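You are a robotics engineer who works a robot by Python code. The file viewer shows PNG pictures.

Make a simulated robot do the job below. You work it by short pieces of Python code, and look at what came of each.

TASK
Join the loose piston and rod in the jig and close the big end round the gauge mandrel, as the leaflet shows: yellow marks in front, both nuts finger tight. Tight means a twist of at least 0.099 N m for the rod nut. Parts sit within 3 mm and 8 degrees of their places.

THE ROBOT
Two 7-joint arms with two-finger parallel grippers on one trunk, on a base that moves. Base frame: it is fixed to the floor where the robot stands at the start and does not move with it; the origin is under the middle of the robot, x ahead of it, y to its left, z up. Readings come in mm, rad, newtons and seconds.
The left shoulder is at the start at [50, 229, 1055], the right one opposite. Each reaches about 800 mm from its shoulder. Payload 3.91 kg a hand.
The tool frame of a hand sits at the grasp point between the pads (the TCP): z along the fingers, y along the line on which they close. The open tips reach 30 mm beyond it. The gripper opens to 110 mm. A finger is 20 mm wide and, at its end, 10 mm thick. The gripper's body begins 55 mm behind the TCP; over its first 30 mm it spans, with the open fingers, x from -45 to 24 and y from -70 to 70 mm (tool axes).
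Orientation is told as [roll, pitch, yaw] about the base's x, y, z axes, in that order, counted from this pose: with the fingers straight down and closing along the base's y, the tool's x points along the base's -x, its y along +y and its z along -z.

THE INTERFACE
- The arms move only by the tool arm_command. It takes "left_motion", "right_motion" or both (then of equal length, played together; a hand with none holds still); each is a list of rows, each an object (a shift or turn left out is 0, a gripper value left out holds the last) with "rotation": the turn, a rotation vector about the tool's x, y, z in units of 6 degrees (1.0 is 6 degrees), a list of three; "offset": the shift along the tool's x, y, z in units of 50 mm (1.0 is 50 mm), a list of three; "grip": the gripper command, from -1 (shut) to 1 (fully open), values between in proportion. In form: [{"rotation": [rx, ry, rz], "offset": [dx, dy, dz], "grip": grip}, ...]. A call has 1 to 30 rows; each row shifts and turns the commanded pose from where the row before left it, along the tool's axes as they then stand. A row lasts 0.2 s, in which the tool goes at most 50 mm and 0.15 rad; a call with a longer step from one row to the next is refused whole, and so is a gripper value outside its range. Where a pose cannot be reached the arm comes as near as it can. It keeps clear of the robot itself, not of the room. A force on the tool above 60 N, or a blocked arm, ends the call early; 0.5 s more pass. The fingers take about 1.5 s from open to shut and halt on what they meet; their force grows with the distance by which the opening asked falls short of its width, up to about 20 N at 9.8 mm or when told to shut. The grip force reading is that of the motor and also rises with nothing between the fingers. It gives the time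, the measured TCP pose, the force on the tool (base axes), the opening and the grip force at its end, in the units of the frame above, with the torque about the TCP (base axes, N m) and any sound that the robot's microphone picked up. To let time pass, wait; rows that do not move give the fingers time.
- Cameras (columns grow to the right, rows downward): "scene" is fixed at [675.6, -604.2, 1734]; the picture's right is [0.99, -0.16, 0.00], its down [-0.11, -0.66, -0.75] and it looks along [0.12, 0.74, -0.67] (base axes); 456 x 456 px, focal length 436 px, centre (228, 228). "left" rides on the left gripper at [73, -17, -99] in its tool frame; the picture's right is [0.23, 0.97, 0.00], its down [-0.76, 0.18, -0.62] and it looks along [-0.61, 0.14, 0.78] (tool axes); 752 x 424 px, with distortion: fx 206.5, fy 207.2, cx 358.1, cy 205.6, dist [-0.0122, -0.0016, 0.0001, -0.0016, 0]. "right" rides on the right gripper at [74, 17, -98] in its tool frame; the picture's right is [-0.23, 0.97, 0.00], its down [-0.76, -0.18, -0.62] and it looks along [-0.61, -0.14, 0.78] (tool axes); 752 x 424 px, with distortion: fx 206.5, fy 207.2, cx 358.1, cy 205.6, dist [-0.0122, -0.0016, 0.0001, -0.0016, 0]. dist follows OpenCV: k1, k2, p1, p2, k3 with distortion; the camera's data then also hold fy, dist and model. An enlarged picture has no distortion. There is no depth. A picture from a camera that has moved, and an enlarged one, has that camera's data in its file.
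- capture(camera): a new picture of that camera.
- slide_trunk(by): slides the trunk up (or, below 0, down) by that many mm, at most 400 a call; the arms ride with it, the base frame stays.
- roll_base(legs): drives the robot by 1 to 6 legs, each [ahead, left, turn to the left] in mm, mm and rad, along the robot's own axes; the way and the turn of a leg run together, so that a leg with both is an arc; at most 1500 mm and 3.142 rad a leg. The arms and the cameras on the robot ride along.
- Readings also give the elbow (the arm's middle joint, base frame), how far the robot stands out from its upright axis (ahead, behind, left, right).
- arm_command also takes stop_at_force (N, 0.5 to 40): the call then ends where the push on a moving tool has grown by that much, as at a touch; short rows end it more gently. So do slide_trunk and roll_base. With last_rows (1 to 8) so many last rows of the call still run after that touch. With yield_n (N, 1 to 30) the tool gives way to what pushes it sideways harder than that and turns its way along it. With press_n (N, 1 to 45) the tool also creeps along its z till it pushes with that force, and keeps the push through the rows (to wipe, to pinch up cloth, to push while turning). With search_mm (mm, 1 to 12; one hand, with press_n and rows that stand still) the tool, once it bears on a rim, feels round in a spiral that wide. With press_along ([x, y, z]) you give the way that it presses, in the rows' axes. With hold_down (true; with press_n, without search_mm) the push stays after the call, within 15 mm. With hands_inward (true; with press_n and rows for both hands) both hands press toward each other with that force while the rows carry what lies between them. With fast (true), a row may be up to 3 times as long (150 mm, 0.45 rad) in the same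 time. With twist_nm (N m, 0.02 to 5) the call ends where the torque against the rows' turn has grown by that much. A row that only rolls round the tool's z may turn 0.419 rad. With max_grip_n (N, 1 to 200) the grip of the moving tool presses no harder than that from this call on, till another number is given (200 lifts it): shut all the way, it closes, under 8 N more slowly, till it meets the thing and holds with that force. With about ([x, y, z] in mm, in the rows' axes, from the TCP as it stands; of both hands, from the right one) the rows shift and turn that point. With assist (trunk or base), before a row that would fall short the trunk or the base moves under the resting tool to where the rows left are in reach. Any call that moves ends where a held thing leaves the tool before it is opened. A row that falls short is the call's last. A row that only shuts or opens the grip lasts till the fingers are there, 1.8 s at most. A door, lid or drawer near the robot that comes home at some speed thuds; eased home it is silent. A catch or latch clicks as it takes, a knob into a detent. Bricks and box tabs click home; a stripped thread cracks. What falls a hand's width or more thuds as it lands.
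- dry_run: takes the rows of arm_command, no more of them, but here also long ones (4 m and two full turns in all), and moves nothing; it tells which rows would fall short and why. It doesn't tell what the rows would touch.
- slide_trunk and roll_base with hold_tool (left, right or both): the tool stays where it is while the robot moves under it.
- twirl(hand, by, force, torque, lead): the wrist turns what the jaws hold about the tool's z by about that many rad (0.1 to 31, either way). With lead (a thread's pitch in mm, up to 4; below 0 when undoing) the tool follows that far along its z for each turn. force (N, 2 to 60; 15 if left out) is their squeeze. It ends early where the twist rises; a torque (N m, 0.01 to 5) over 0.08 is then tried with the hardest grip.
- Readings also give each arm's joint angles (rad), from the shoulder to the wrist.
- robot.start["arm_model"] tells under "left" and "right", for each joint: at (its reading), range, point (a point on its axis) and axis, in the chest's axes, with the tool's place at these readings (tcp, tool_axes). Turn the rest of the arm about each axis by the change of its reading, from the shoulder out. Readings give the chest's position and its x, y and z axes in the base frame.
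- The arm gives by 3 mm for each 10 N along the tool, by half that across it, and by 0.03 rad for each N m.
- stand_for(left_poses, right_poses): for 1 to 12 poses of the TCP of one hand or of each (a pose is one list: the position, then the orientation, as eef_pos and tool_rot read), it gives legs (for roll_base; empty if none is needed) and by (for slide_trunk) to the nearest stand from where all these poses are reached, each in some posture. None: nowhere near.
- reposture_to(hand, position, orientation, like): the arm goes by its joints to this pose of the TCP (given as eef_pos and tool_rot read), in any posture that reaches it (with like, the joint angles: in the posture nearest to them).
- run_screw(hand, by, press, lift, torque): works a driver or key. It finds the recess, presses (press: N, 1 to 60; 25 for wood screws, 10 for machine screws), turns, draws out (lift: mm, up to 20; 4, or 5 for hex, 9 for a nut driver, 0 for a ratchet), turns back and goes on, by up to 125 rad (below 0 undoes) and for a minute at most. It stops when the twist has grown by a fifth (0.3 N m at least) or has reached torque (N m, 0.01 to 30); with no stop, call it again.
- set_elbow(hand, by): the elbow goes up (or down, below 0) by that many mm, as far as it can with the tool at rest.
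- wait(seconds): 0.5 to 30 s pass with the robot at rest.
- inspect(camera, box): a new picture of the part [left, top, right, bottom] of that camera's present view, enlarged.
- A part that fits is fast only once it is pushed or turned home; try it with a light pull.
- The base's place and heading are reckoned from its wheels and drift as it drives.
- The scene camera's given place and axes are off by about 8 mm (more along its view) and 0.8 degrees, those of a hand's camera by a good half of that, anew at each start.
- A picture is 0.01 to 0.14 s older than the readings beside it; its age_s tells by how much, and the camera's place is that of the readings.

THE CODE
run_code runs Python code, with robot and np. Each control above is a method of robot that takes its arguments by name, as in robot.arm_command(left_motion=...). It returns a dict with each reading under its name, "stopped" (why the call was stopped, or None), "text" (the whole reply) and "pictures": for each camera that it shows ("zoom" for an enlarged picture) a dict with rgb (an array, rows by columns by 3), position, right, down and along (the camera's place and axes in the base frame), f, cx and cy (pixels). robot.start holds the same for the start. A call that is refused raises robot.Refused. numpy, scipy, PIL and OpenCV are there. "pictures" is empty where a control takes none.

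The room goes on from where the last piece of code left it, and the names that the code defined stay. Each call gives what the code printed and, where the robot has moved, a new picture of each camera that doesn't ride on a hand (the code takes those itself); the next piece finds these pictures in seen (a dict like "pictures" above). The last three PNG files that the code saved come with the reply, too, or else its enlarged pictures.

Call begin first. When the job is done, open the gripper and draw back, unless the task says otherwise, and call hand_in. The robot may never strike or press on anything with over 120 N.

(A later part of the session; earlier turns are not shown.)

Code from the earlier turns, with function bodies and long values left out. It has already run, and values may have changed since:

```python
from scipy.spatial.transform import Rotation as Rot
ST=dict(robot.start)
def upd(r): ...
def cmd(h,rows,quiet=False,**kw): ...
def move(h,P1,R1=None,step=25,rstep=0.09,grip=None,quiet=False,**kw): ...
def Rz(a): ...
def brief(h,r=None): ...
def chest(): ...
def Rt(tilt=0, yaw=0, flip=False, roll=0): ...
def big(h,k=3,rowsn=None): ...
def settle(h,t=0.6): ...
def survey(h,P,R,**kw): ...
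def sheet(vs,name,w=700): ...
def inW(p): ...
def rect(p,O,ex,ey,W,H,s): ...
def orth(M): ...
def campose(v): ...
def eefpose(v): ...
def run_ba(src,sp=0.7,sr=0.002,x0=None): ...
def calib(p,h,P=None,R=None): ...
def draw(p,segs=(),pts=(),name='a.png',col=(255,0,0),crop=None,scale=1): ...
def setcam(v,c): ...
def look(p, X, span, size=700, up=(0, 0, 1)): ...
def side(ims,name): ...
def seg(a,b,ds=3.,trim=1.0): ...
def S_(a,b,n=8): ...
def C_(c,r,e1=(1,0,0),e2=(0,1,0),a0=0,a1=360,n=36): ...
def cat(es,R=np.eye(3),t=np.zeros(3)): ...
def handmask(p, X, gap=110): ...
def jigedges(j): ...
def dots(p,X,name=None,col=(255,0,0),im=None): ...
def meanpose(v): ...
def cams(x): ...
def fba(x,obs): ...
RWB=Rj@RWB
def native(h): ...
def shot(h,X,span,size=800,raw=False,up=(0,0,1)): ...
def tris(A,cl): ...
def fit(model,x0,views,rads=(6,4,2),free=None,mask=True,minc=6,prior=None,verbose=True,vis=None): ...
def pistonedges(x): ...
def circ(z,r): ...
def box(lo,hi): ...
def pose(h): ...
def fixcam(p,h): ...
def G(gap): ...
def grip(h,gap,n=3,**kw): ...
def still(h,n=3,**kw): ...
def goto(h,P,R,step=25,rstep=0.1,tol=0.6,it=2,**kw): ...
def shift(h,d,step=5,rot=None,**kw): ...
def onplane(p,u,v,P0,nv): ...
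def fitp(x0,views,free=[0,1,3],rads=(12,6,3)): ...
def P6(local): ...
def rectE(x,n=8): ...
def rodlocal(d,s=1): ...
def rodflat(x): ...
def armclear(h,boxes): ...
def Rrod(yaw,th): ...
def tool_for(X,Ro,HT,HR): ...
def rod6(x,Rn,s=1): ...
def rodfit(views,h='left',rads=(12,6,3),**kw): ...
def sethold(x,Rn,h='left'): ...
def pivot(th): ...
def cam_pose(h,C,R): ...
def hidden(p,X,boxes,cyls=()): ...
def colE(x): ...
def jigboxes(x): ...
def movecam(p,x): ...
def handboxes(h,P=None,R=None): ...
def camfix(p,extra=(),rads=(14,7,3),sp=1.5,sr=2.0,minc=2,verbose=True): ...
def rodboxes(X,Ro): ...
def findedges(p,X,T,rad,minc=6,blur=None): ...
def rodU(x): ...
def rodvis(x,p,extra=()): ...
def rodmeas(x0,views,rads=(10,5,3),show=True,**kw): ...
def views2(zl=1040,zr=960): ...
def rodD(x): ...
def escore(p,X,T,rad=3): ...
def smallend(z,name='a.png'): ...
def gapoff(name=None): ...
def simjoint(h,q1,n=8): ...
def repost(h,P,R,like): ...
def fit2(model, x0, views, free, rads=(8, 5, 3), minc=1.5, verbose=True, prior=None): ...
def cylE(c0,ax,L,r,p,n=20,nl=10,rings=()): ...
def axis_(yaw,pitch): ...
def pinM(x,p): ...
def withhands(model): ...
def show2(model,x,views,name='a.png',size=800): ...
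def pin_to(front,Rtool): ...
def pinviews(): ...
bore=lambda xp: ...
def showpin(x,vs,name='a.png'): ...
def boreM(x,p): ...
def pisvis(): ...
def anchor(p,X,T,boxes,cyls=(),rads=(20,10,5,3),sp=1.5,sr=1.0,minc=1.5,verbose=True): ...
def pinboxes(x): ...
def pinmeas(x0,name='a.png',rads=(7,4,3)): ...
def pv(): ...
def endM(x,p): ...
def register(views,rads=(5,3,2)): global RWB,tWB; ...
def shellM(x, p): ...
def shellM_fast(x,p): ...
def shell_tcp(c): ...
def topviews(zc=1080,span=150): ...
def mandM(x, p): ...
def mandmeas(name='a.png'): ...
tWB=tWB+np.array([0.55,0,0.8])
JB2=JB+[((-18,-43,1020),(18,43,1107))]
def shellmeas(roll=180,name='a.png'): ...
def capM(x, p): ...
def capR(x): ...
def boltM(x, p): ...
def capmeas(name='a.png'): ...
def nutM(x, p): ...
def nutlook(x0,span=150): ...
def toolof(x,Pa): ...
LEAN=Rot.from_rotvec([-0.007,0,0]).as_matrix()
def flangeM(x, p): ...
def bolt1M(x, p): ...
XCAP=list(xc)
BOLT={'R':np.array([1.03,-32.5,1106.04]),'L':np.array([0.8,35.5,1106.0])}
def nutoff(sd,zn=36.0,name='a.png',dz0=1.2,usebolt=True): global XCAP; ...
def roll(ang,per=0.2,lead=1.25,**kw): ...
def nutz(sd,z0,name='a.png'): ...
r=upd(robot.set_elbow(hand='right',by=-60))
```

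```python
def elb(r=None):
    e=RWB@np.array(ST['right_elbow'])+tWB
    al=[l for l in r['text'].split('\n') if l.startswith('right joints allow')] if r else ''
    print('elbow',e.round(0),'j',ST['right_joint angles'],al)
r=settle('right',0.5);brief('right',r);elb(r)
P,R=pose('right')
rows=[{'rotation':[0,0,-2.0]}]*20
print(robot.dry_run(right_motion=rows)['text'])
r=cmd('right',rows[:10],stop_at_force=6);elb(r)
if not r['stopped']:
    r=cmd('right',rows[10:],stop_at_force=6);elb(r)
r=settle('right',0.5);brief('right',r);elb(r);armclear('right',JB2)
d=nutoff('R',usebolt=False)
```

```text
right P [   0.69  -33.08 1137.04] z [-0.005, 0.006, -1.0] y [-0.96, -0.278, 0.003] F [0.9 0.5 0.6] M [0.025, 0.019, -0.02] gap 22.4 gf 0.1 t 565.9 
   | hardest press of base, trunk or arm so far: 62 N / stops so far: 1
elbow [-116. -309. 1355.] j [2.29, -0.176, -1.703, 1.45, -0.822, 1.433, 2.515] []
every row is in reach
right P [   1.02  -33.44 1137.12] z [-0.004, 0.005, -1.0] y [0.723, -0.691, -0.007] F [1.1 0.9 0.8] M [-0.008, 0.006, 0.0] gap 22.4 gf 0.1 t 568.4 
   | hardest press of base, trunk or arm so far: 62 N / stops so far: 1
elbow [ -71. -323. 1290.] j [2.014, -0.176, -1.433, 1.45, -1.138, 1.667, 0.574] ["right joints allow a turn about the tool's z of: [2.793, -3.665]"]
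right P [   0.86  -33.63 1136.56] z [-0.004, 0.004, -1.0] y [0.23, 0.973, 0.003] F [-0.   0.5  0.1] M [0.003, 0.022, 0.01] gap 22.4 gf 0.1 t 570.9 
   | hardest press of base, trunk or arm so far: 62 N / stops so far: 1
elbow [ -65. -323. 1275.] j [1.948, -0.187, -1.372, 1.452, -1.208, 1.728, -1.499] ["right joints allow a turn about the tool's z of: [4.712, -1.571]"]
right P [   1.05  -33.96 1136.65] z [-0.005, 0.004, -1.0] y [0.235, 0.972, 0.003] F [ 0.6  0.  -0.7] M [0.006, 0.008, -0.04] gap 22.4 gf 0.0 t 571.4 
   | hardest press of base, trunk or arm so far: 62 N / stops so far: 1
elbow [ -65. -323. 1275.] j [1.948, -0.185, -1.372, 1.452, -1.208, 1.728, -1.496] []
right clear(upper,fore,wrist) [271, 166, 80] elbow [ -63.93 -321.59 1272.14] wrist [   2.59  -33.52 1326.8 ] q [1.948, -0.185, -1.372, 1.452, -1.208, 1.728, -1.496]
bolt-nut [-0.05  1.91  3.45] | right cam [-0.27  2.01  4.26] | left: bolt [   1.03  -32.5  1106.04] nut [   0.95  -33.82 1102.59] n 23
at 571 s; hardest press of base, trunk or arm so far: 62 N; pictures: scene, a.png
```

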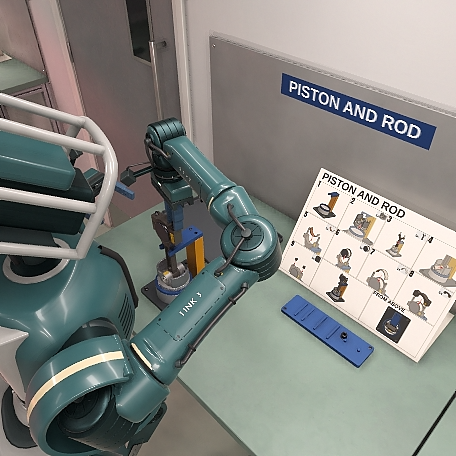

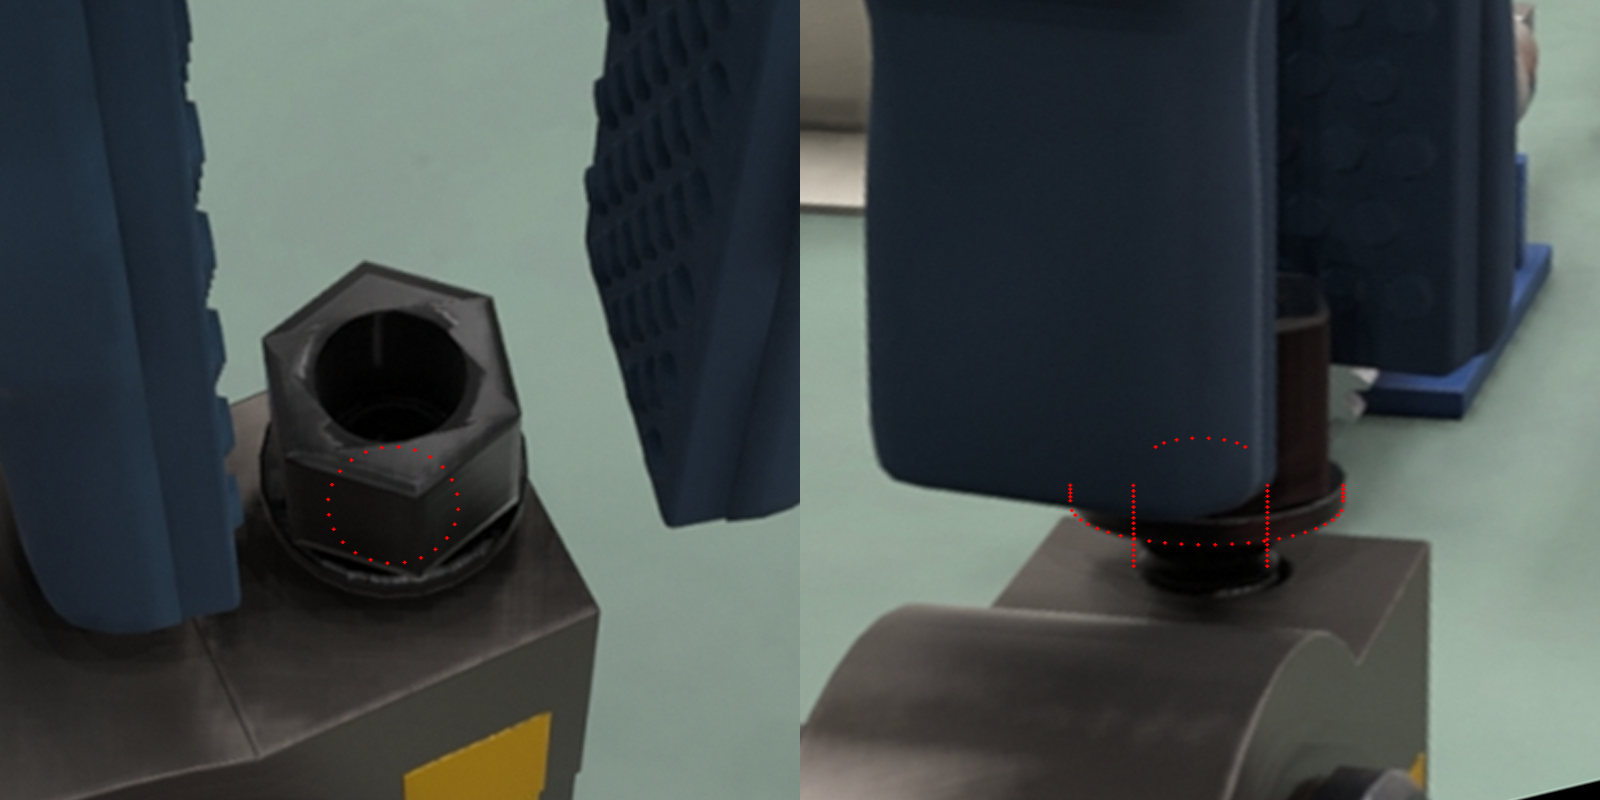

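```python
def boltoff(sd):
    sg=-1 if sd=='R' else 1
    a=shot('right',[0.5,sg*10,1085],110,1000)
    xa=fit2(withhands(capM),XCAP,[a],range(3),rads=(18,8,4),verbose=False)
    Rc=Rz(np.radians(xa[3]))@Rot.from_euler('y',-xa[4],degrees=True).as_matrix()@Rot.from_euler('x',xa[5],degrees=True).as_matrix()
    Br=xa[:3]+Rc@np.array([0.5,sg*34.05,33.2]);P,R=pose('right')
    o=Br-(P+R@np.array([0,0,30.]));print('bolt tip - fingertips',o.round(2),'P',P.round(2));return o
def yawR(R): return float(np.degrees(np.arctan2(R[1,0],R[0,0])))
def centre(sd,z,Rw,tol=0.45,n=6):
    for i in range(n):
        o=boltoff(sd);P,R=pose('right')
        if np.hypot(o[0],o[1])<tol and abs(P[2]-z)<0.5 and np.linalg.norm(Rot.from_matrix(R.T@Rw).as_rotvec())<0.008: return True
        k=1 if i==0 else 0.8
        r=move('right',P+k*np.array([o[0],o[1],z-P[2]]),Rw,step=1.5,quiet=True);settle('right',0.5)
    return False
P,R=pose('right');print(yawR(R))
Rw=LEAN@Rt(0,yawR(R),True);print(Rw.round(3),R.round(3))
print(centre('R',1137.8,Rw));brief('right');elb()
f=nutz('R',1102.7)
```

```text
166.42063389912124
[[-0.97  0.23  0.  ]
 [ 0.23  0.97 -0.01]
 [-0.   -0.01 -1.  ]] [[-0.97  0.23 -0.01]
 [ 0.23  0.97  0.  ]
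 [ 0.01  0.   -1.  ]]
bolt tip - fingertips [-0.31  2.03 -1.72] P [   1.05  -33.96 1136.65]
bolt tip - fingertips [-0.67  0.16 -2.21] P [   1.09  -31.72 1138.26]
bolt tip - fingertips [ 0.24 -0.84 -1.69] P [   0.13  -30.29 1137.74]
bolt tip - fingertips [-0.81  0.04 -2.98] P [   1.08  -32.01 1138.6 ]
bolt tip - fingertips [ 0.69  0.53 -1.87] P [  -0.34  -31.92 1137.48]
bolt tip - fingertips [-0.38 -0.99 -1.91] P [   0.87  -30.6  1137.69]
False
right P [  -0.04  -31.77 1138.48] z [0.003, -0.008, -1.0] y [0.235, 0.972, -0.007] F [-0.9 -0.5  0. ] M [-0.03, 0.009, 0.01] gap 22.4 gf 0.0 t 577.7 
elbow [ -68. -319. 1279.] j [1.974, -0.194, -1.388, 1.445, -1.192, 1.719, -1.499] 
  cand [   0.66  -32.5  1102.96] 24
  cand [   1.28  -32.5  1102.25] 11
  cand [   0.65  -32.5  1102.97] 25
  cand [   1.19  -32.5  1101.71] 7
  cand [   0.8   -32.5  1104.48] 18
nut underside (left cam) [   0.65  -32.5  1102.97]
at 578 s; hardest press of base, trunk or arm so far: 62 N; pictures: scene, a.png
```

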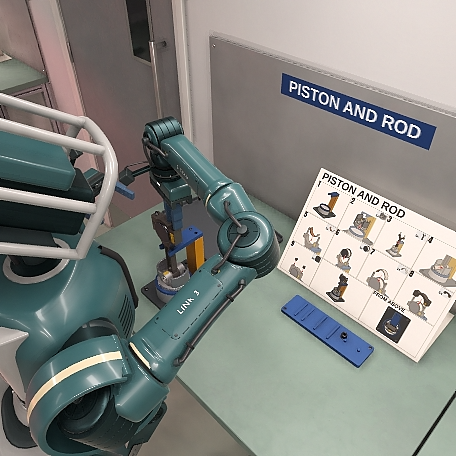

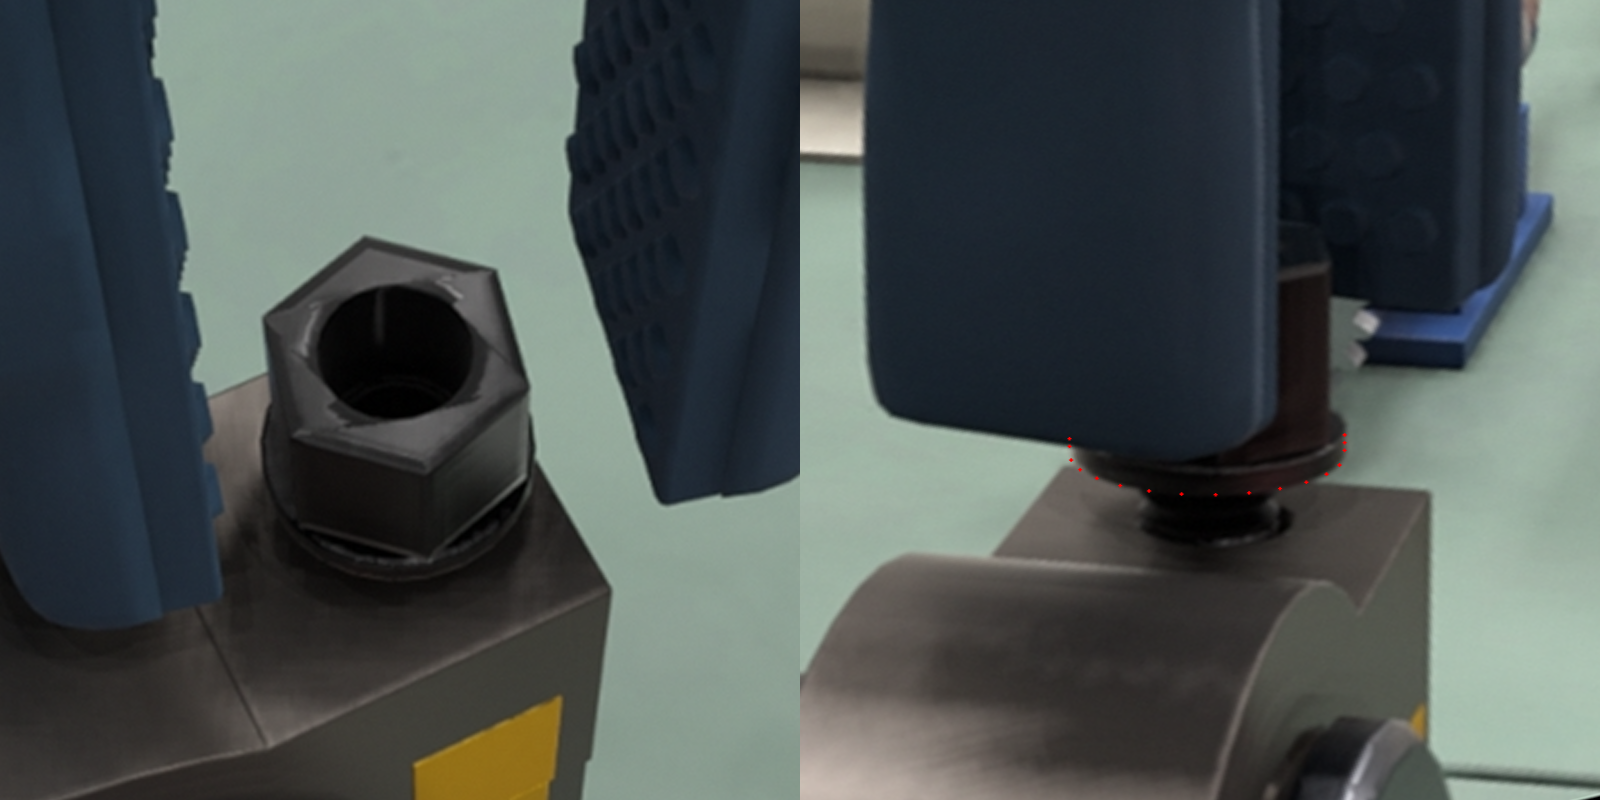

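```python
P,R=pose('right')
cmd('right',[{'offset':[float(x) for x in R.T@np.array([0.2,0.5,-0.3])/50]}],quiet=True)
r=upd(robot.twirl(hand='right',by=3.0,force=15,torque=0.15,lead=1.25));brief('right',r);elb(r)
r=settle('right',0.5);boltoff('R')
f=nutz('R',1102.3)
```

```text
right P [   0.07  -31.36 1136.56] z [0.001, -0.007, -1.0] y [-0.096, -0.995, 0.007] F [-0.7  0.5  0.1] M [-0.005, 0.028, -0.03] gap 21.4 gf 0.1 t 585.1 
   | hardest press of base, trunk or arm so far: 62 N / stops so far: 1 / fingers rolled: 3.002 / strokes: 2
elbow [-100. -310. 1339.] j [2.213, -0.182, -1.623, 1.443, -0.923, 1.504, 1.381] []
bolt tip - fingertips [ 0.38 -0.74 -1.23] P [   0.31  -31.57 1136.29]
  cand [   0.81  -32.5  1102.32] 23
  cand [   0.84  -32.5  1101.73] 11
  cand [   0.78  -32.5  1103.31] 13
  cand [   0.84  -32.5  1100.46] 7
  cand [   1.5   -32.5  1103.21] 14
nut underside (left cam) [   0.81  -32.5  1102.32]
at 586 s; hardest press of base, trunk or arm so far: 62 N; pictures: scene, a.png
```

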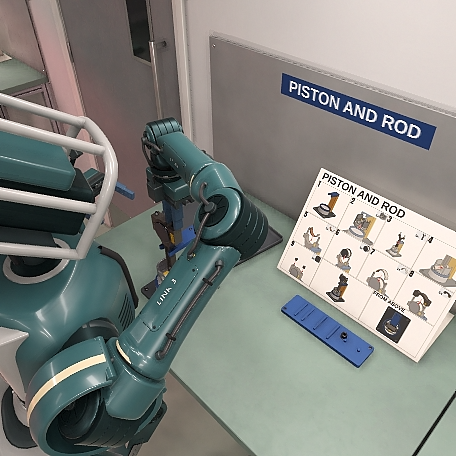

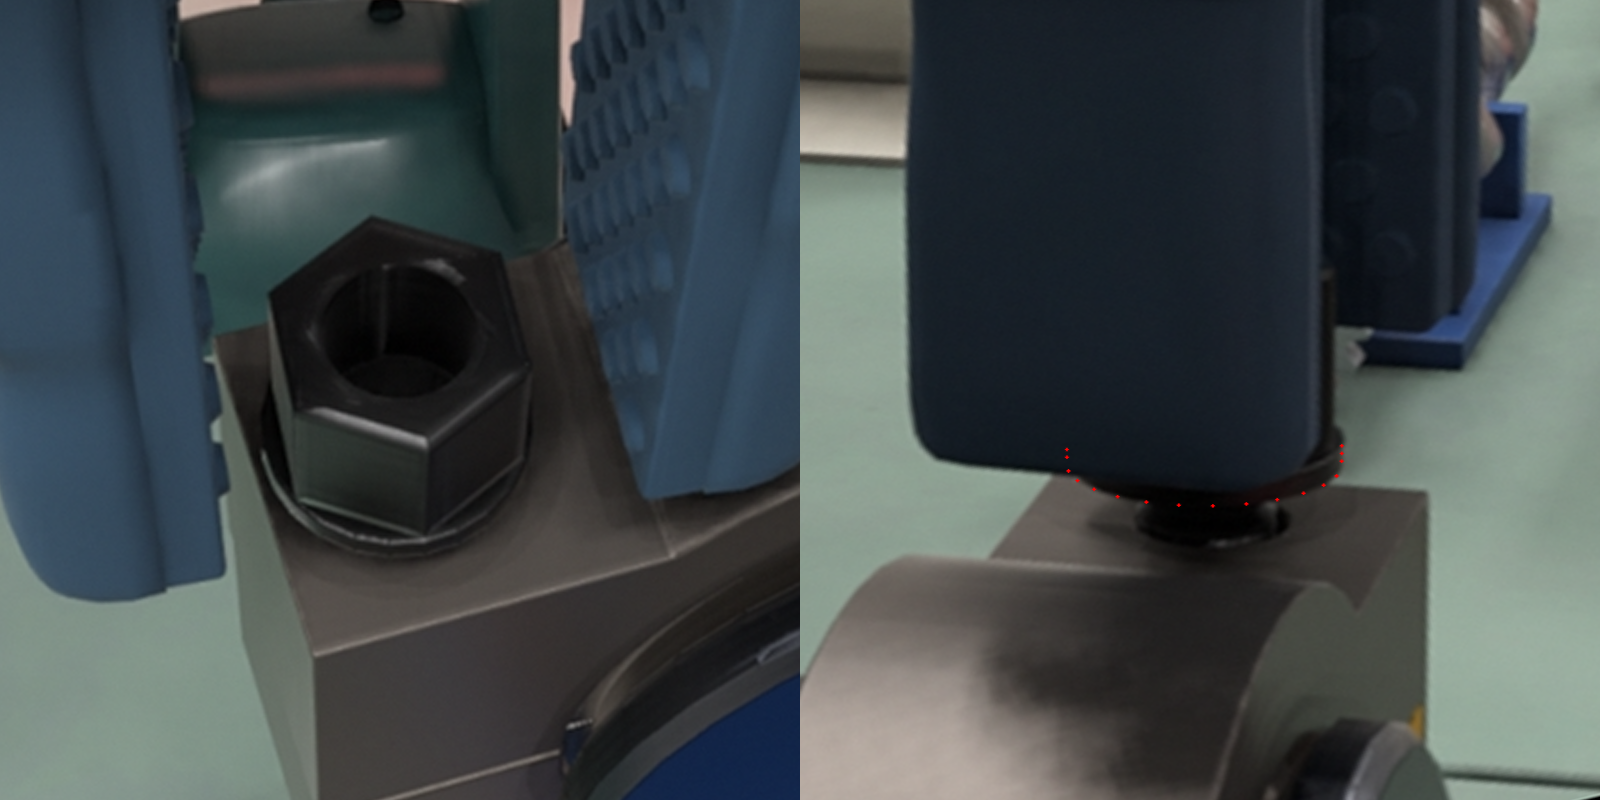

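```python
def elbz(): return (RWB@np.array(ST['right_elbow'])+tWB)[2]
def line(tag,r):
    P,R=pose('right');ex=[l for l in r['text'].split('\n') if 'leant' in l or 'sound' in l.lower() or 'click' in l or 'crack' in l]
    print(tag,'P',P.round(1),'yaw',round(yawR(R),1),'F',(RWB@ST['right_wrist_force']).round(1),'Mz',round(float(ST['right_moment'][2]),3),'gap',ST['right_finger_gap'],'elbow',round(elbz()),'j7',ST['right_joint angles'][6],r['stopped'] or '',ex or '')
def rollrows(ang,per,lead=0,dz=0):
    n=int(np.ceil(abs(ang)/per));a=ang/n
    return [{'rotation':[0,0,float(a/np.radians(6))],'offset':[0,0,float((lead*a/2/np.pi+dz/n)/50)]}]*n
def back(ang=np.pi,up=0):
    r=cmd('right',rollrows(-ang,0.25,dz=-up)+[{}],quiet=True,stop_at_force=6);line('back',r);return r
def stroke(ang=np.pi,per=0.2,tw=0.11,opn=True):
    r=cmd('right',[{'grip':-1.0},{}],quiet=True);line('shut',r)
    r=cmd('right',rollrows(ang,per,1.25),quiet=True,twist_nm=tw);line('turn',r)
    if opn and not r['stopped']: cmd('right',[{'grip':G(21)}],quiet=True)
    return r
r=back(up=0.9)
if not r['stopped']:
    r=stroke()
f=nutz('R',1101.7)
```

```text
back P [  -0.4  -30.7 1138.4] yaw 174.8 F [-0.  -0.2  0.5] Mz 0.0 gap 21.4 elbow 1277 j7 -1.641  
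shut P [  -0.3  -31.2 1138.5] yaw 174.8 F [ 0.3 -1.7  1.1] Mz 0.01 gap 12.5 elbow 1277 j7 -1.642  
turn P [   1.   -32.1 1138.4] yaw -5.3 F [-0.   0.1 -3. ] Mz 0.0 gap 12.5 elbow 1368 j7 1.274  
  cand [   0.84  -32.5  1101.21] 9
  cand [   0.84  -32.5  1101.2 ] 10
  cand [   0.85  -32.5  1102.54] 25
  cand [   0.1   -32.5  1100.05] 23
  cand [   0.84  -32.5  1102.54] 25
nut underside (left cam) [   0.1   -32.5  1100.05]
at 595 s; hardest press of base, trunk or arm so far: 62 N; pictures: scene, a.png
```

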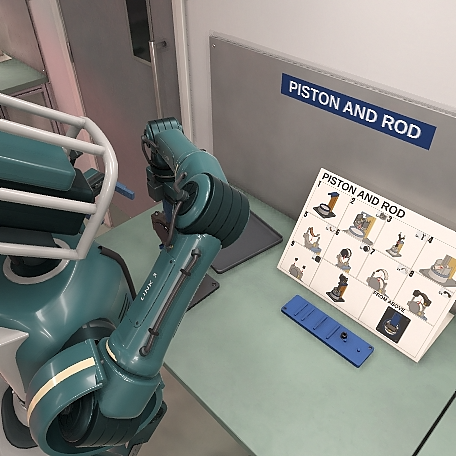

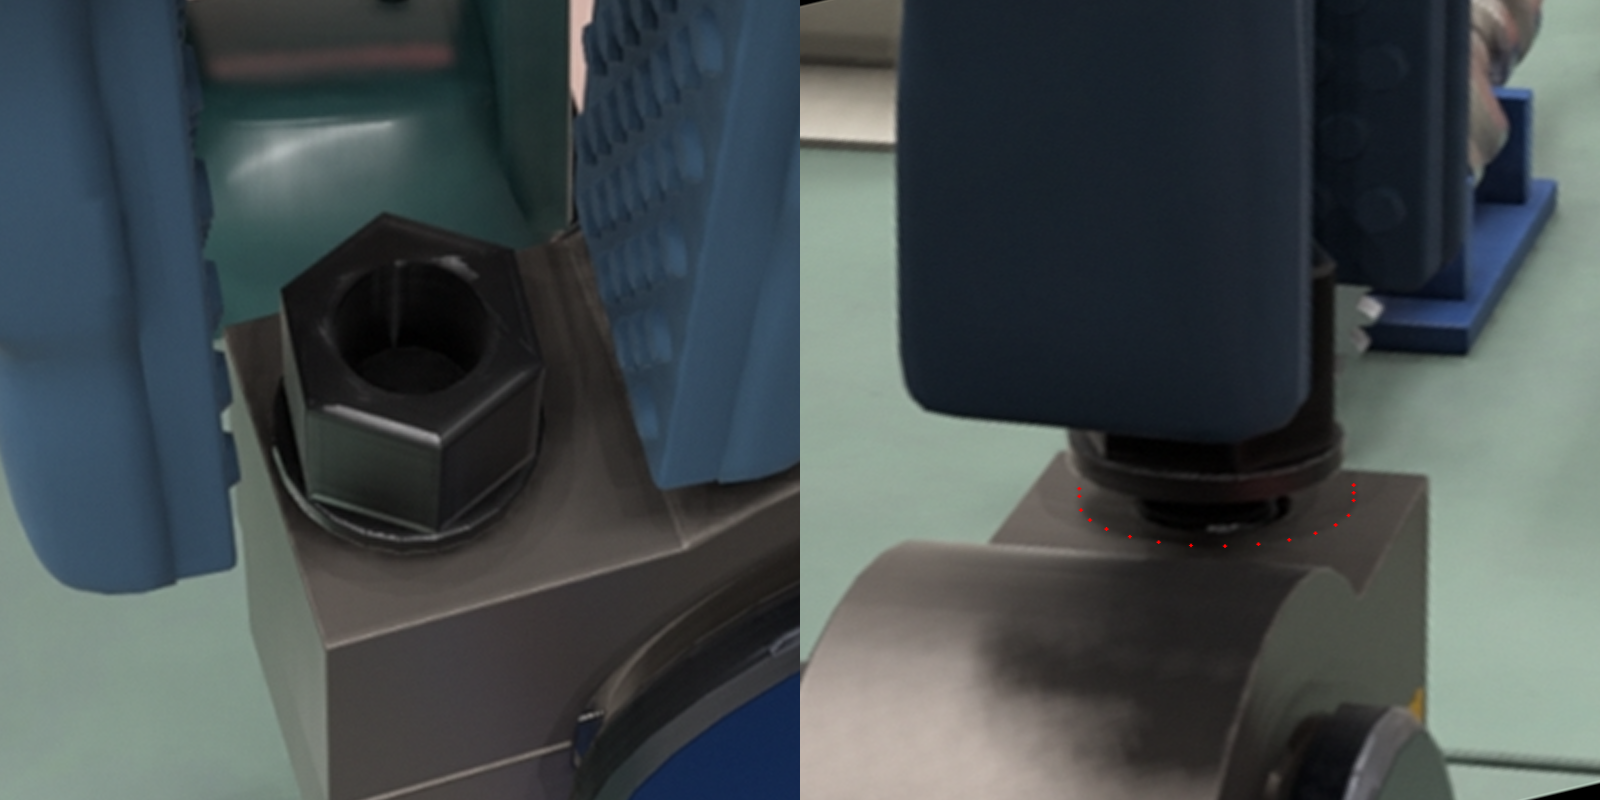

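```python
def gapL(sd,g0,name='a.png'):
    sg=-1 if sd=='R' else 1
    b=shot('left',[0.5,0,1090],110,1000)
    xb=fit2(withhands(capM),XCAP,[b],[0,2],rads=(14,7,4),verbose=False)
    Rc=Rz(np.radians(xb[3]))@Rot.from_euler('y',-xb[4],degrees=True).as_matrix()@Rot.from_euler('x',xb[5],degrees=True).as_matrix()
    Bt=xb[:3]+Rc@np.array([0.4,sg*34.05,25.6])
    b1=shot('left',Bt+[0,0,6],45,800)
    f=fit2(withhands(flangeM),list(Bt+[0,0,g0])+[7.75],[b1],[0,2],rads=(9,6,4),verbose=False)
    a1=shot('right',Bt+[0,0,6],45,800)
    print('boss top',Bt.round(2),'nut',f[:3].round(2),'GAP',round(f[2]-Bt[2],2))
    side([a1,dots(b1,np.vstack([flangeM(f,b1)[0][::2]]))],name);return f[2]-Bt[2]
def lowelbow(z=1260):
    if elbz()>z+15:
        r=upd(robot.set_elbow(hand='right',by=float(z-elbz())));line('elbow',r)
r=back(np.pi)
if not r['stopped']:
    lowelbow();settle('right',0.5);boltoff('R');g=gapL('R',3.0)
print(chest()[0])
```

```text
back P [   0.6  -30.6 1139.7] yaw 174.8 F [-0.5 -0.4 -0.9] Mz 0.02 gap 21.6 elbow 1277 j7 -1.641  
elbow P [   0.2  -30.4 1139.3] yaw 174.7 F [ 0.2 -0.5  0. ] Mz 0.01 gap 21.6 elbow 1267 j7 -1.625  
bolt tip - fingertips [-0.07 -0.79 -3.27] P [   0.36  -30.46 1139.21]
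boss top [   0.07  -31.26 1099.5 ] nut [  -0.41  -31.26 1103.05] GAP 3.56
[-334.16  -80.72 1157.5 ]
at 600 s; hardest press of base, trunk or arm so far: 62 N; pictures: scene, a.png
```

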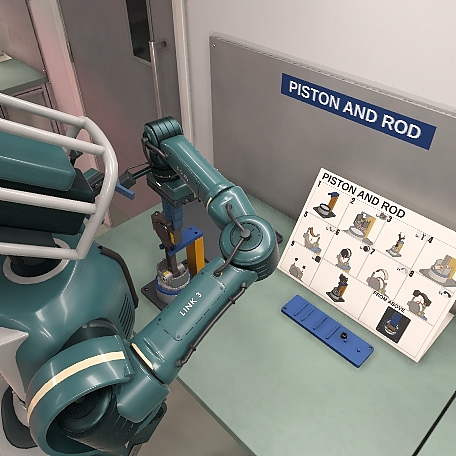

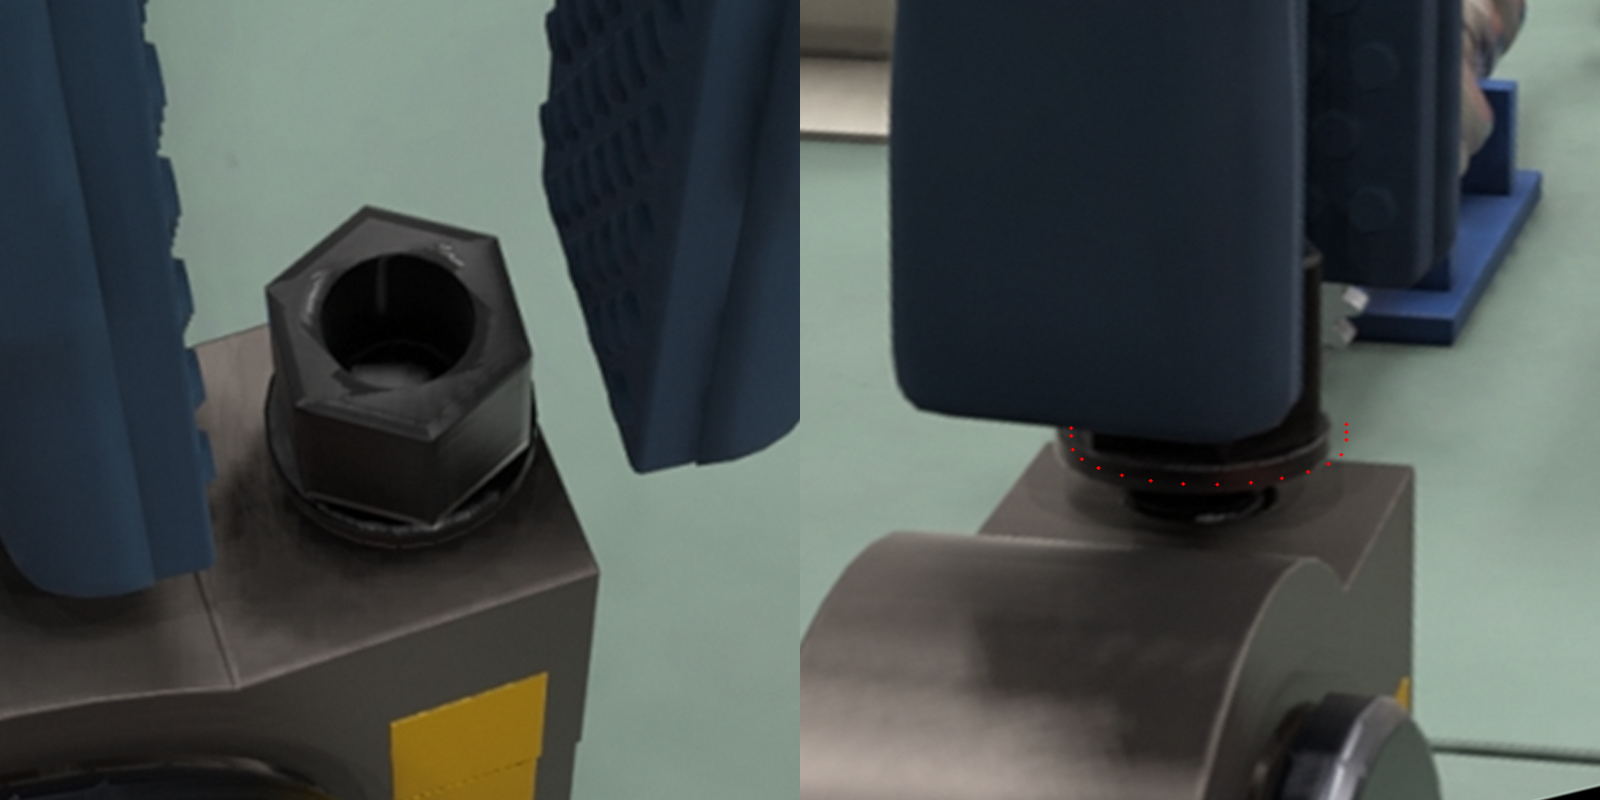

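```python
def recentre(sd,gap,k=0.5,above=6.8):
    settle('right',0.5);o=boltoff(sd);P,R=pose('right')
    d=np.array([o[0],o[1],o[2]+gap+above-7.6]);d=np.clip(k*d,-1.5,1.5)
    if np.linalg.norm(d)>0.15: cmd('right',[{'offset':[float(x) for x in R.T@d/50]}],quiet=True)
A120=2*np.pi/3
gap=3.1
recentre('R',gap,0.8)
for i in range(5):
    r=stroke(A120,per=0.25)
    if r['stopped'] or elbz()>1360: break
    gap-=1.25/3
    r=back(A120)
    if r['stopped']: break
    recentre('R',gap,0.4)
print('expected gap',gap)
g=gapL('R',gap)
```

```text
bolt tip - fingertips [-0.1  -0.77 -3.26] P [   0.36  -30.46 1139.21]
shut P [   0.2  -31.2 1137.9] yaw 174.5 F [-0.2 -1.9 -0.4] Mz 0.0 gap 12.3 elbow 1274 j7 -1.63  
turn P [   0.4  -31.3 1137.2] yaw 54.5 F [ 0.2 -1.5  0.6] Mz 0.01 gap 12.3 elbow 1340 j7 0.326  
back P [   1.3  -31.5 1137.7] yaw 174.7 F [ 0.2 -0.1  0. ] Mz 0.0 gap 21.4 elbow 1278 j7 -1.644  
bolt tip - fingertips [ 0.08  0.17 -2.42] P [   1.06  -31.5  1137.6 ]
shut P [   1.   -31.4 1137.6] yaw 174.7 F [0.4 0.2 0.2] Mz 0.0 gap 12.6 elbow 1278 j7 -1.642  
turn P [  -0.3  -31.  1137.8] yaw 54.6 F [ 0.2 -1.3  0.1] Mz 0.02 gap 12.6 elbow 1338 j7 0.34  
back P [  -0.6  -31.3 1138.7] yaw 174.8 F [0.3 0.6 0.2] Mz 0.01 gap 21.3 elbow 1277 j7 -1.642  
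bolt tip - fingertips [ 0.92 -0.13 -2.71] P [  -0.83  -30.92 1138.5 ]
shut P [  -0.   -30.9 1138. ] yaw 174.7 F [ 0.4  0.8 -0.3] Mz 0.03 gap 12.5 elbow 1279 j7 -1.642  
turn P [  -0.2  -30.6 1137.1] yaw 54.5 F [0.1 1.2 0.1] Mz -0.01 gap 12.5 elbow 1335 j7 0.347  
back P [   0.6  -32.  1137. ] yaw 174.8 F [-0.6  0.3  0.1] Mz -0.01 gap 21.6 elbow 1277 j7 -1.641  
bolt tip - fingertips [-0.15  0.41 -1.39] P [   0.64  -31.91 1136.97]
shut P [   0.8  -31.3 1138.4] yaw 174.7 F [-0.8  0.4 -0.1] Mz 0.03 gap 12.4 elbow 1275 j7 -1.639  
turn P [   0.1  -31.6 1137.4] yaw 54.7 F [ 0.2 -0.1  0.6] Mz 0.05 gap 12.4 elbow 1335 j7 0.335  
back P [   0.7  -31.4 1137. ] yaw 174.8 F [ 0.3 -0.7  0.4] Mz 0.02 gap 21.3 elbow 1272 j7 -1.642  
bolt tip - fingertips [-0.39 -0.29 -0.79] P [   0.95  -31.81 1137.08]
shut P [   1.   -32.2 1137.1] yaw 174.7 F [ 0.4 -1.4 -0.3] Mz 0.01 gap 12.5 elbow 1272 j7 -1.641  
turn P [   1.   -31.8 1136.9] yaw 54.8 F [-1.1  0.5 -3. ] Mz 0.01 gap 12.5 elbow 1330 j7 0.342  
back P [   0.1  -31.7 1137.4] yaw 174.9 F [0.4 0.4 0.8] Mz -0.03 gap 21.6 elbow 1274 j7 -1.641  
bolt tip - fingertips [ 0.17  0.09 -1.41] P [   0.2   -31.88 1137.09]
expected gap 1.0166666666666668
boss top [   0.01  -31.26 1099.56] nut [   0.59  -31.26 1100.67] GAP 1.11
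at 638 s; hardest press of base, trunk or arm so far: 62 N; pictures: scene, a.png
```

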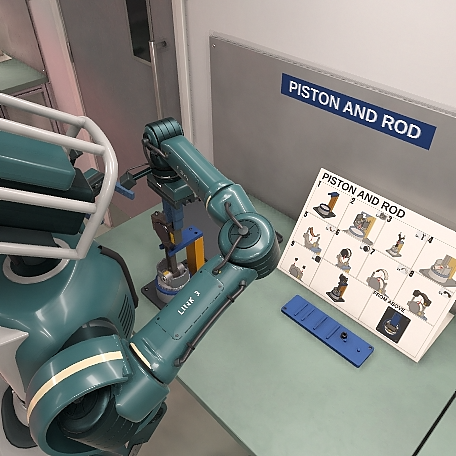

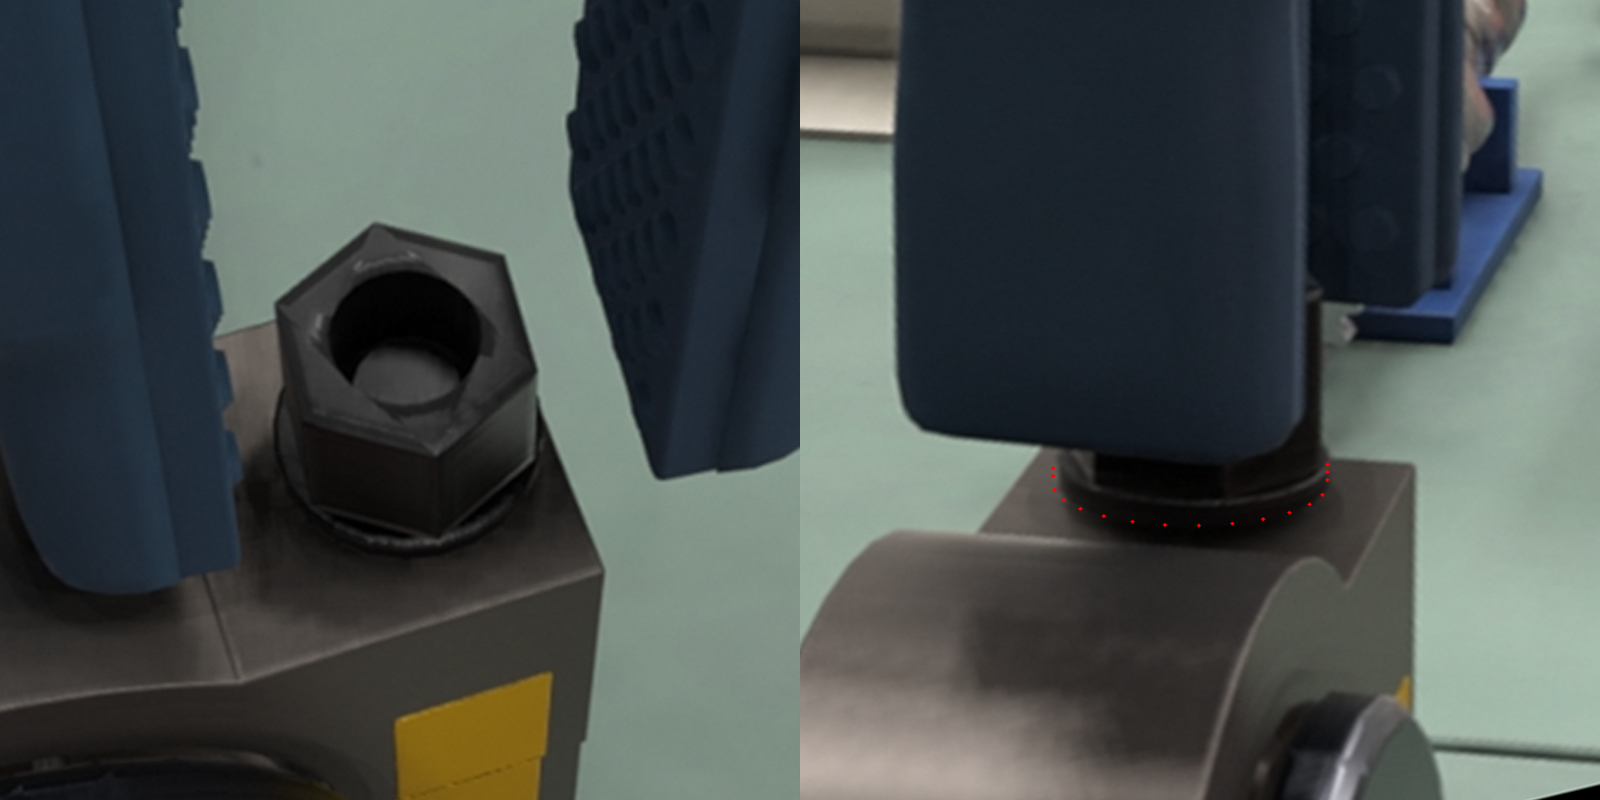

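```python
gap=1.1
recentre('R',gap,0.8,6.5);settle('right',0.5);boltoff('R')
for i in range(4):
    r=stroke(A120,per=0.12,tw=0.11)
    if r['stopped'] or elbz()>1365: break
    gap=max(gap-1.25/3,0)
    r=back(A120)
    if r['stopped']: break
    recentre('R',gap,0.7,6.5)
print('expected gap',gap);brief('right',r)
def mz(n=8):
    v=[]
    for i in range(n): settle('right',0.5);v.append(ST['right_moment'][2])
    P,R=pose('right');print('Mz',np.round(v,2).tolist(),'mean',round(float(np.mean(v)),3),'yaw',round(yawR(R),1),'gap',ST['right_finger_gap'],'F',(RWB@ST['right_wrist_force']).round(1));return np.mean(v)
mz()
g=gapL('R',0.2)
```

```text
bolt tip - fingertips [ 0.14  0.05 -1.42] P [   0.27  -31.86 1137.14]
bolt tip - fingertips [ 0.06  0.36 -0.41] P [   0.13  -31.44 1136.3 ]
shut P [   0.1  -31.4 1136.3] yaw 174.5 F [-0.   0.5 -0.8] Mz -0.02 gap 12.3 elbow 1272 j7 -1.634  
turn P [   0.2  -31.  1135.7] yaw 54.7 F [-0.5 -0.6 -2.3] Mz 0.0 gap 12.3 elbow 1330 j7 0.344  
back P [   0.5  -32.1 1134.6] yaw 174.5 F [ 1.1  0.8 -0.2] Mz -0.01 gap 21.1 elbow 1272 j7 -1.63  
bolt tip - fingertips [0.08 0.63 0.72] P [   0.53  -31.95 1134.74]
shut P [   1.1  -31.5 1135.1] yaw 174.4 F [ 0.1 -1.2  0. ] Mz 0.0 gap 12.6 elbow 1272 j7 -1.632  
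turn P [   1.   -31.1 1135. ] yaw 54.7 F [-1.4 -2.4 -0.6] Mz 0.09 gap 12.6 elbow 1332 j7 0.346  
back P [   1.   -31.2 1135.6] yaw 174.6 F [ 0.6 -0.2 -0.1] Mz 0.04 gap 21.5 elbow 1272 j7 -1.632  
bolt tip - fingertips [-0.7   0.48 -0.26] P [   1.26  -31.53 1135.4 ]
shut P [   1.2  -31.1 1134.3] yaw 174.5 F [-0.2 -0.7  0.2] Mz 0.02 gap 12.3 elbow 1272 j7 -1.63  
right P [   0.56  -31.02 1134.29] z [0.006, -0.011, -1.0] y [0.169, 0.986, -0.01] F [0.5 0.6 0.6] M [-0.045, -0.03, -0.03] gap 12.3 gf 20.1 t 660.6 STOP:stopped in row 3 (right hand): the torque grew by the amount asked; the commanded pose is now the measured one
   | hardest press of base, trunk or arm so far: 62 N / stops so far: 1 / stopped in row 3 (right hand): the torque grew by the amount asked; the commanded pose is now the measured one
turn P [   0.6  -31.  1134.3] yaw 170.3 F [0.5 0.6 0.6] Mz -0.03 gap 12.3 elbow 1269 j7 -1.555 stopped in row 3 (right hand): the torque grew by the amount asked; the commanded pose is now the measured one 
expected gap 0.26666666666666666
right P [   0.56  -31.02 1134.29] z [0.006, -0.011, -1.0] y [0.169, 0.986, -0.01] F [0.5 0.6 0.6] M [-0.045, -0.03, -0.03] gap 12.3 gf 20.1 t 660.6 STOP:stopped in row 3 (right hand): the torque grew by the amount asked; the commanded pose is now the measured one
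   | hardest press of base, trunk or arm so far: 62 N / stops so far: 1 / stopped in row 3 (right hand): the torque grew by the amount asked; the commanded pose is now the measured one
Mz [-0.03, -0.04, 0.03, -0.03, -0.01, -0.03, 0.0, 0.02] mean -0.011 yaw 170.3 gap 12.3 F [ 0.8 -0.7  0.1]
boss top [  -0.37  -31.26 1099.08] nut [   0.09  -31.26 1099.06] GAP -0.02
at 665 s; hardest press of base, trunk or arm so far: 62 N; pictures: scene, a.png
```

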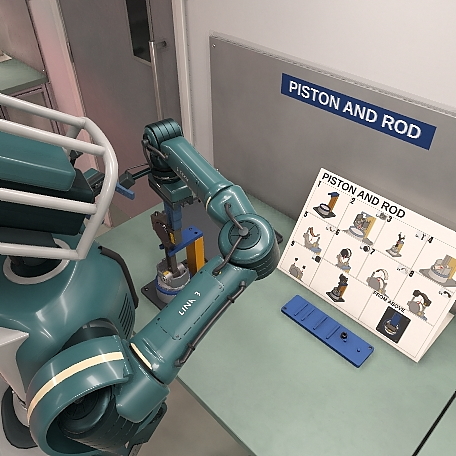

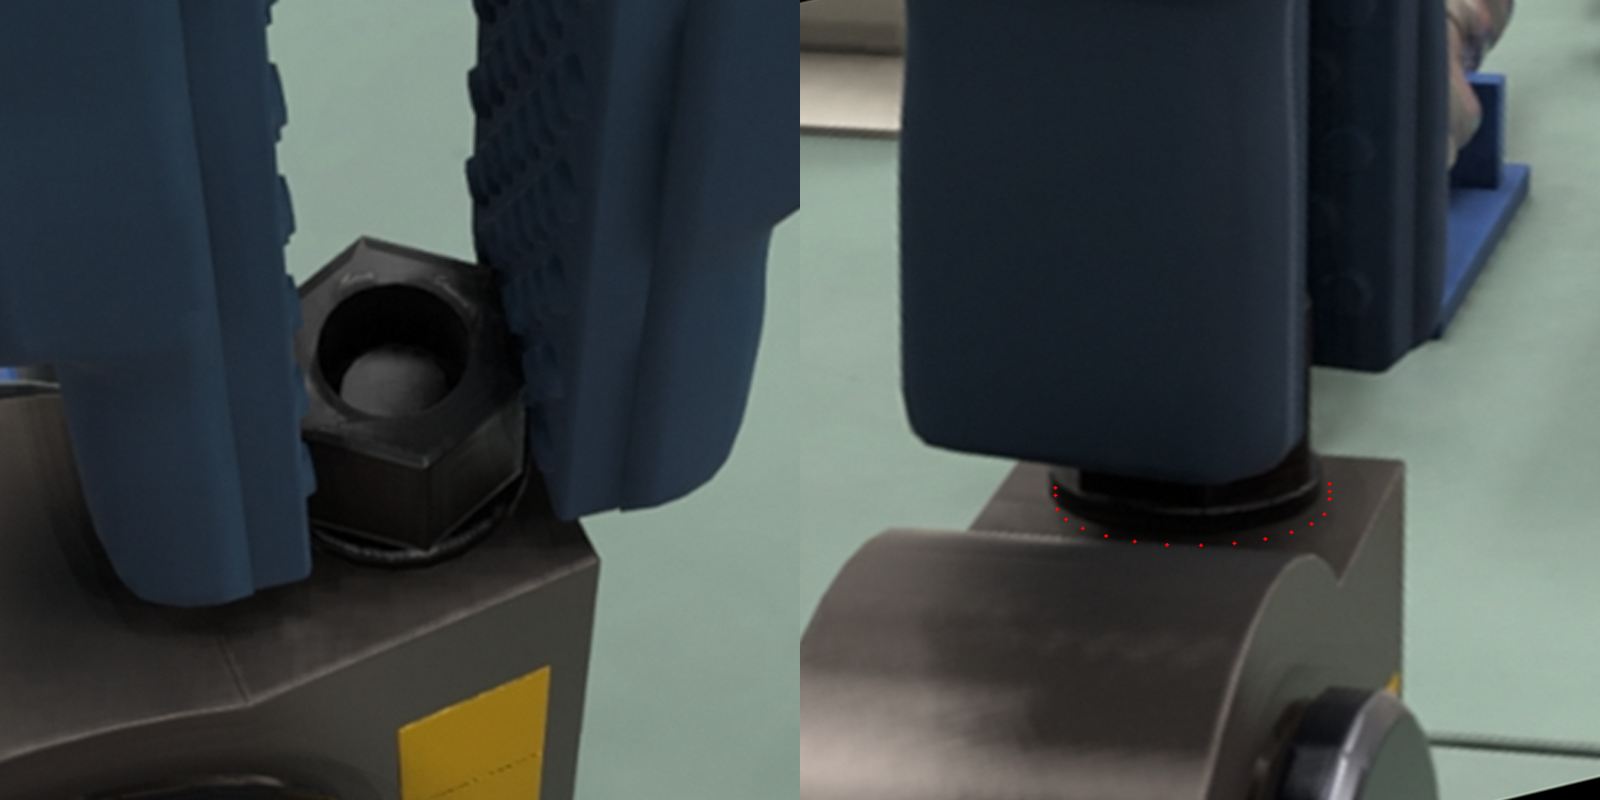

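```python
def tighten(target=0.15,stepdeg=2,nmax=20):
    log=[]
    for i in range(nmax):
        r=cmd('right',[{'rotation':[0,0,stepdeg/6]},{}],quiet=True)
        m=mz(4);log.append(m)
        ex=[l for l in r['text'].split('\n') if 'leant' in l or 'sound' in l.lower() or 'crack' in l]
        if ex: print(ex)
        if r['stopped'] or ex or m>=target or ST['right_finger_gap']>13.4: break
    return log
log=tighten()
g=gapL('R',0.4)
```

```text
Mz [0.03, 0.01, 0.08, 0.04] mean 0.04 yaw 168.3 gap 12.3 F [-0.1 -3.5  0.7]
Mz [0.07, 0.09, 0.06, 0.05] mean 0.068 yaw 166.4 gap 12.3 F [ 0.1 -2.5 -0.1]
Mz [0.04, 0.03, 0.05, 0.06] mean 0.045 yaw 164.5 gap 12.3 F [-0.8 -1.4 -0.2]
Mz [0.03, 0.05, 0.09, 0.04] mean 0.052 yaw 162.5 gap 12.3 F [-0.1 -0.4  0.1]
Mz [0.08, 0.01, 0.04, 0.04] mean 0.043 yaw 160.6 gap 12.3 F [0.1 0.  0.1]
Mz [0.06, 0.01, 0.06, 0.04] mean 0.043 yaw 158.4 gap 12.3 F [ 0.5 -0.5 -0.3]
Mz [0.07, 0.05, 0.02, 0.04] mean 0.045 yaw 156.5 gap 12.3 F [ 0.5  0.6 -0.4]
Mz [0.07, 0.06, 0.05, 0.03] mean 0.052 yaw 154.4 gap 12.3 F [-0.2 -2.6 -0.2]
Mz [0.11, 0.09, 0.05, 0.06] mean 0.077 yaw 152.5 gap 12.4 F [ 0.3 -3.9  0.1]
Mz [0.07, 0.12, 0.08, 0.09] mean 0.09 yaw 150.7 gap 12.4 F [-1.1 -3.   0. ]
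Mz [0.14, 0.14, 0.1, 0.11] mean 0.122 yaw 148.4 gap 12.4 F [ 0.1 -3.7  0.1]
Mz [0.11, 0.08, 0.12, 0.07] mean 0.095 yaw 146.5 gap 12.4 F [-0.7 -3.9  0.1]
Mz [0.1, 0.08, 0.06, 0.09] mean 0.082 yaw 144.6 gap 12.4 F [ 0.7 -4.4  0.9]
Mz [0.11, 0.09, 0.1, 0.11] mean 0.103 yaw 142.4 gap 13.0 F [-0.9 -2.7 -0.7]
Mz [0.13, 0.14, 0.08, 0.08] mean 0.108 yaw 140.6 gap 13.0 F [-0.6 -3.5  0.8]
Mz [0.08, 0.07, 0.08, 0.07] mean 0.075 yaw 138.4 gap 12.6 F [-1.9 -2.6 -0.3]
Mz [0.12, 0.07, 0.1, 0.1] mean 0.098 yaw 136.6 gap 13.1 F [-1.4 -2.8  0.3]
Mz [0.13, 0.07, 0.13, 0.07] mean 0.1 yaw 134.5 gap 13.2 F [-0.2 -2.3 -0.3]
Mz [0.06, 0.11, 0.07, 0.06] mean 0.075 yaw 132.5 gap 13.0 F [-0.7 -2.1  0.7]
Mz [0.1, 0.08, 0.04, 0.06] mean 0.07 yaw 130.6 gap 13.3 F [-0.3 -1.1 -0.6]
boss top [  -0.52  -31.26 1099.21] nut [   1.09  -31.26 1099.57] GAP 0.36
at 716 s; hardest press of base, trunk or arm so far: 62 N; pictures: scene, a.png
```

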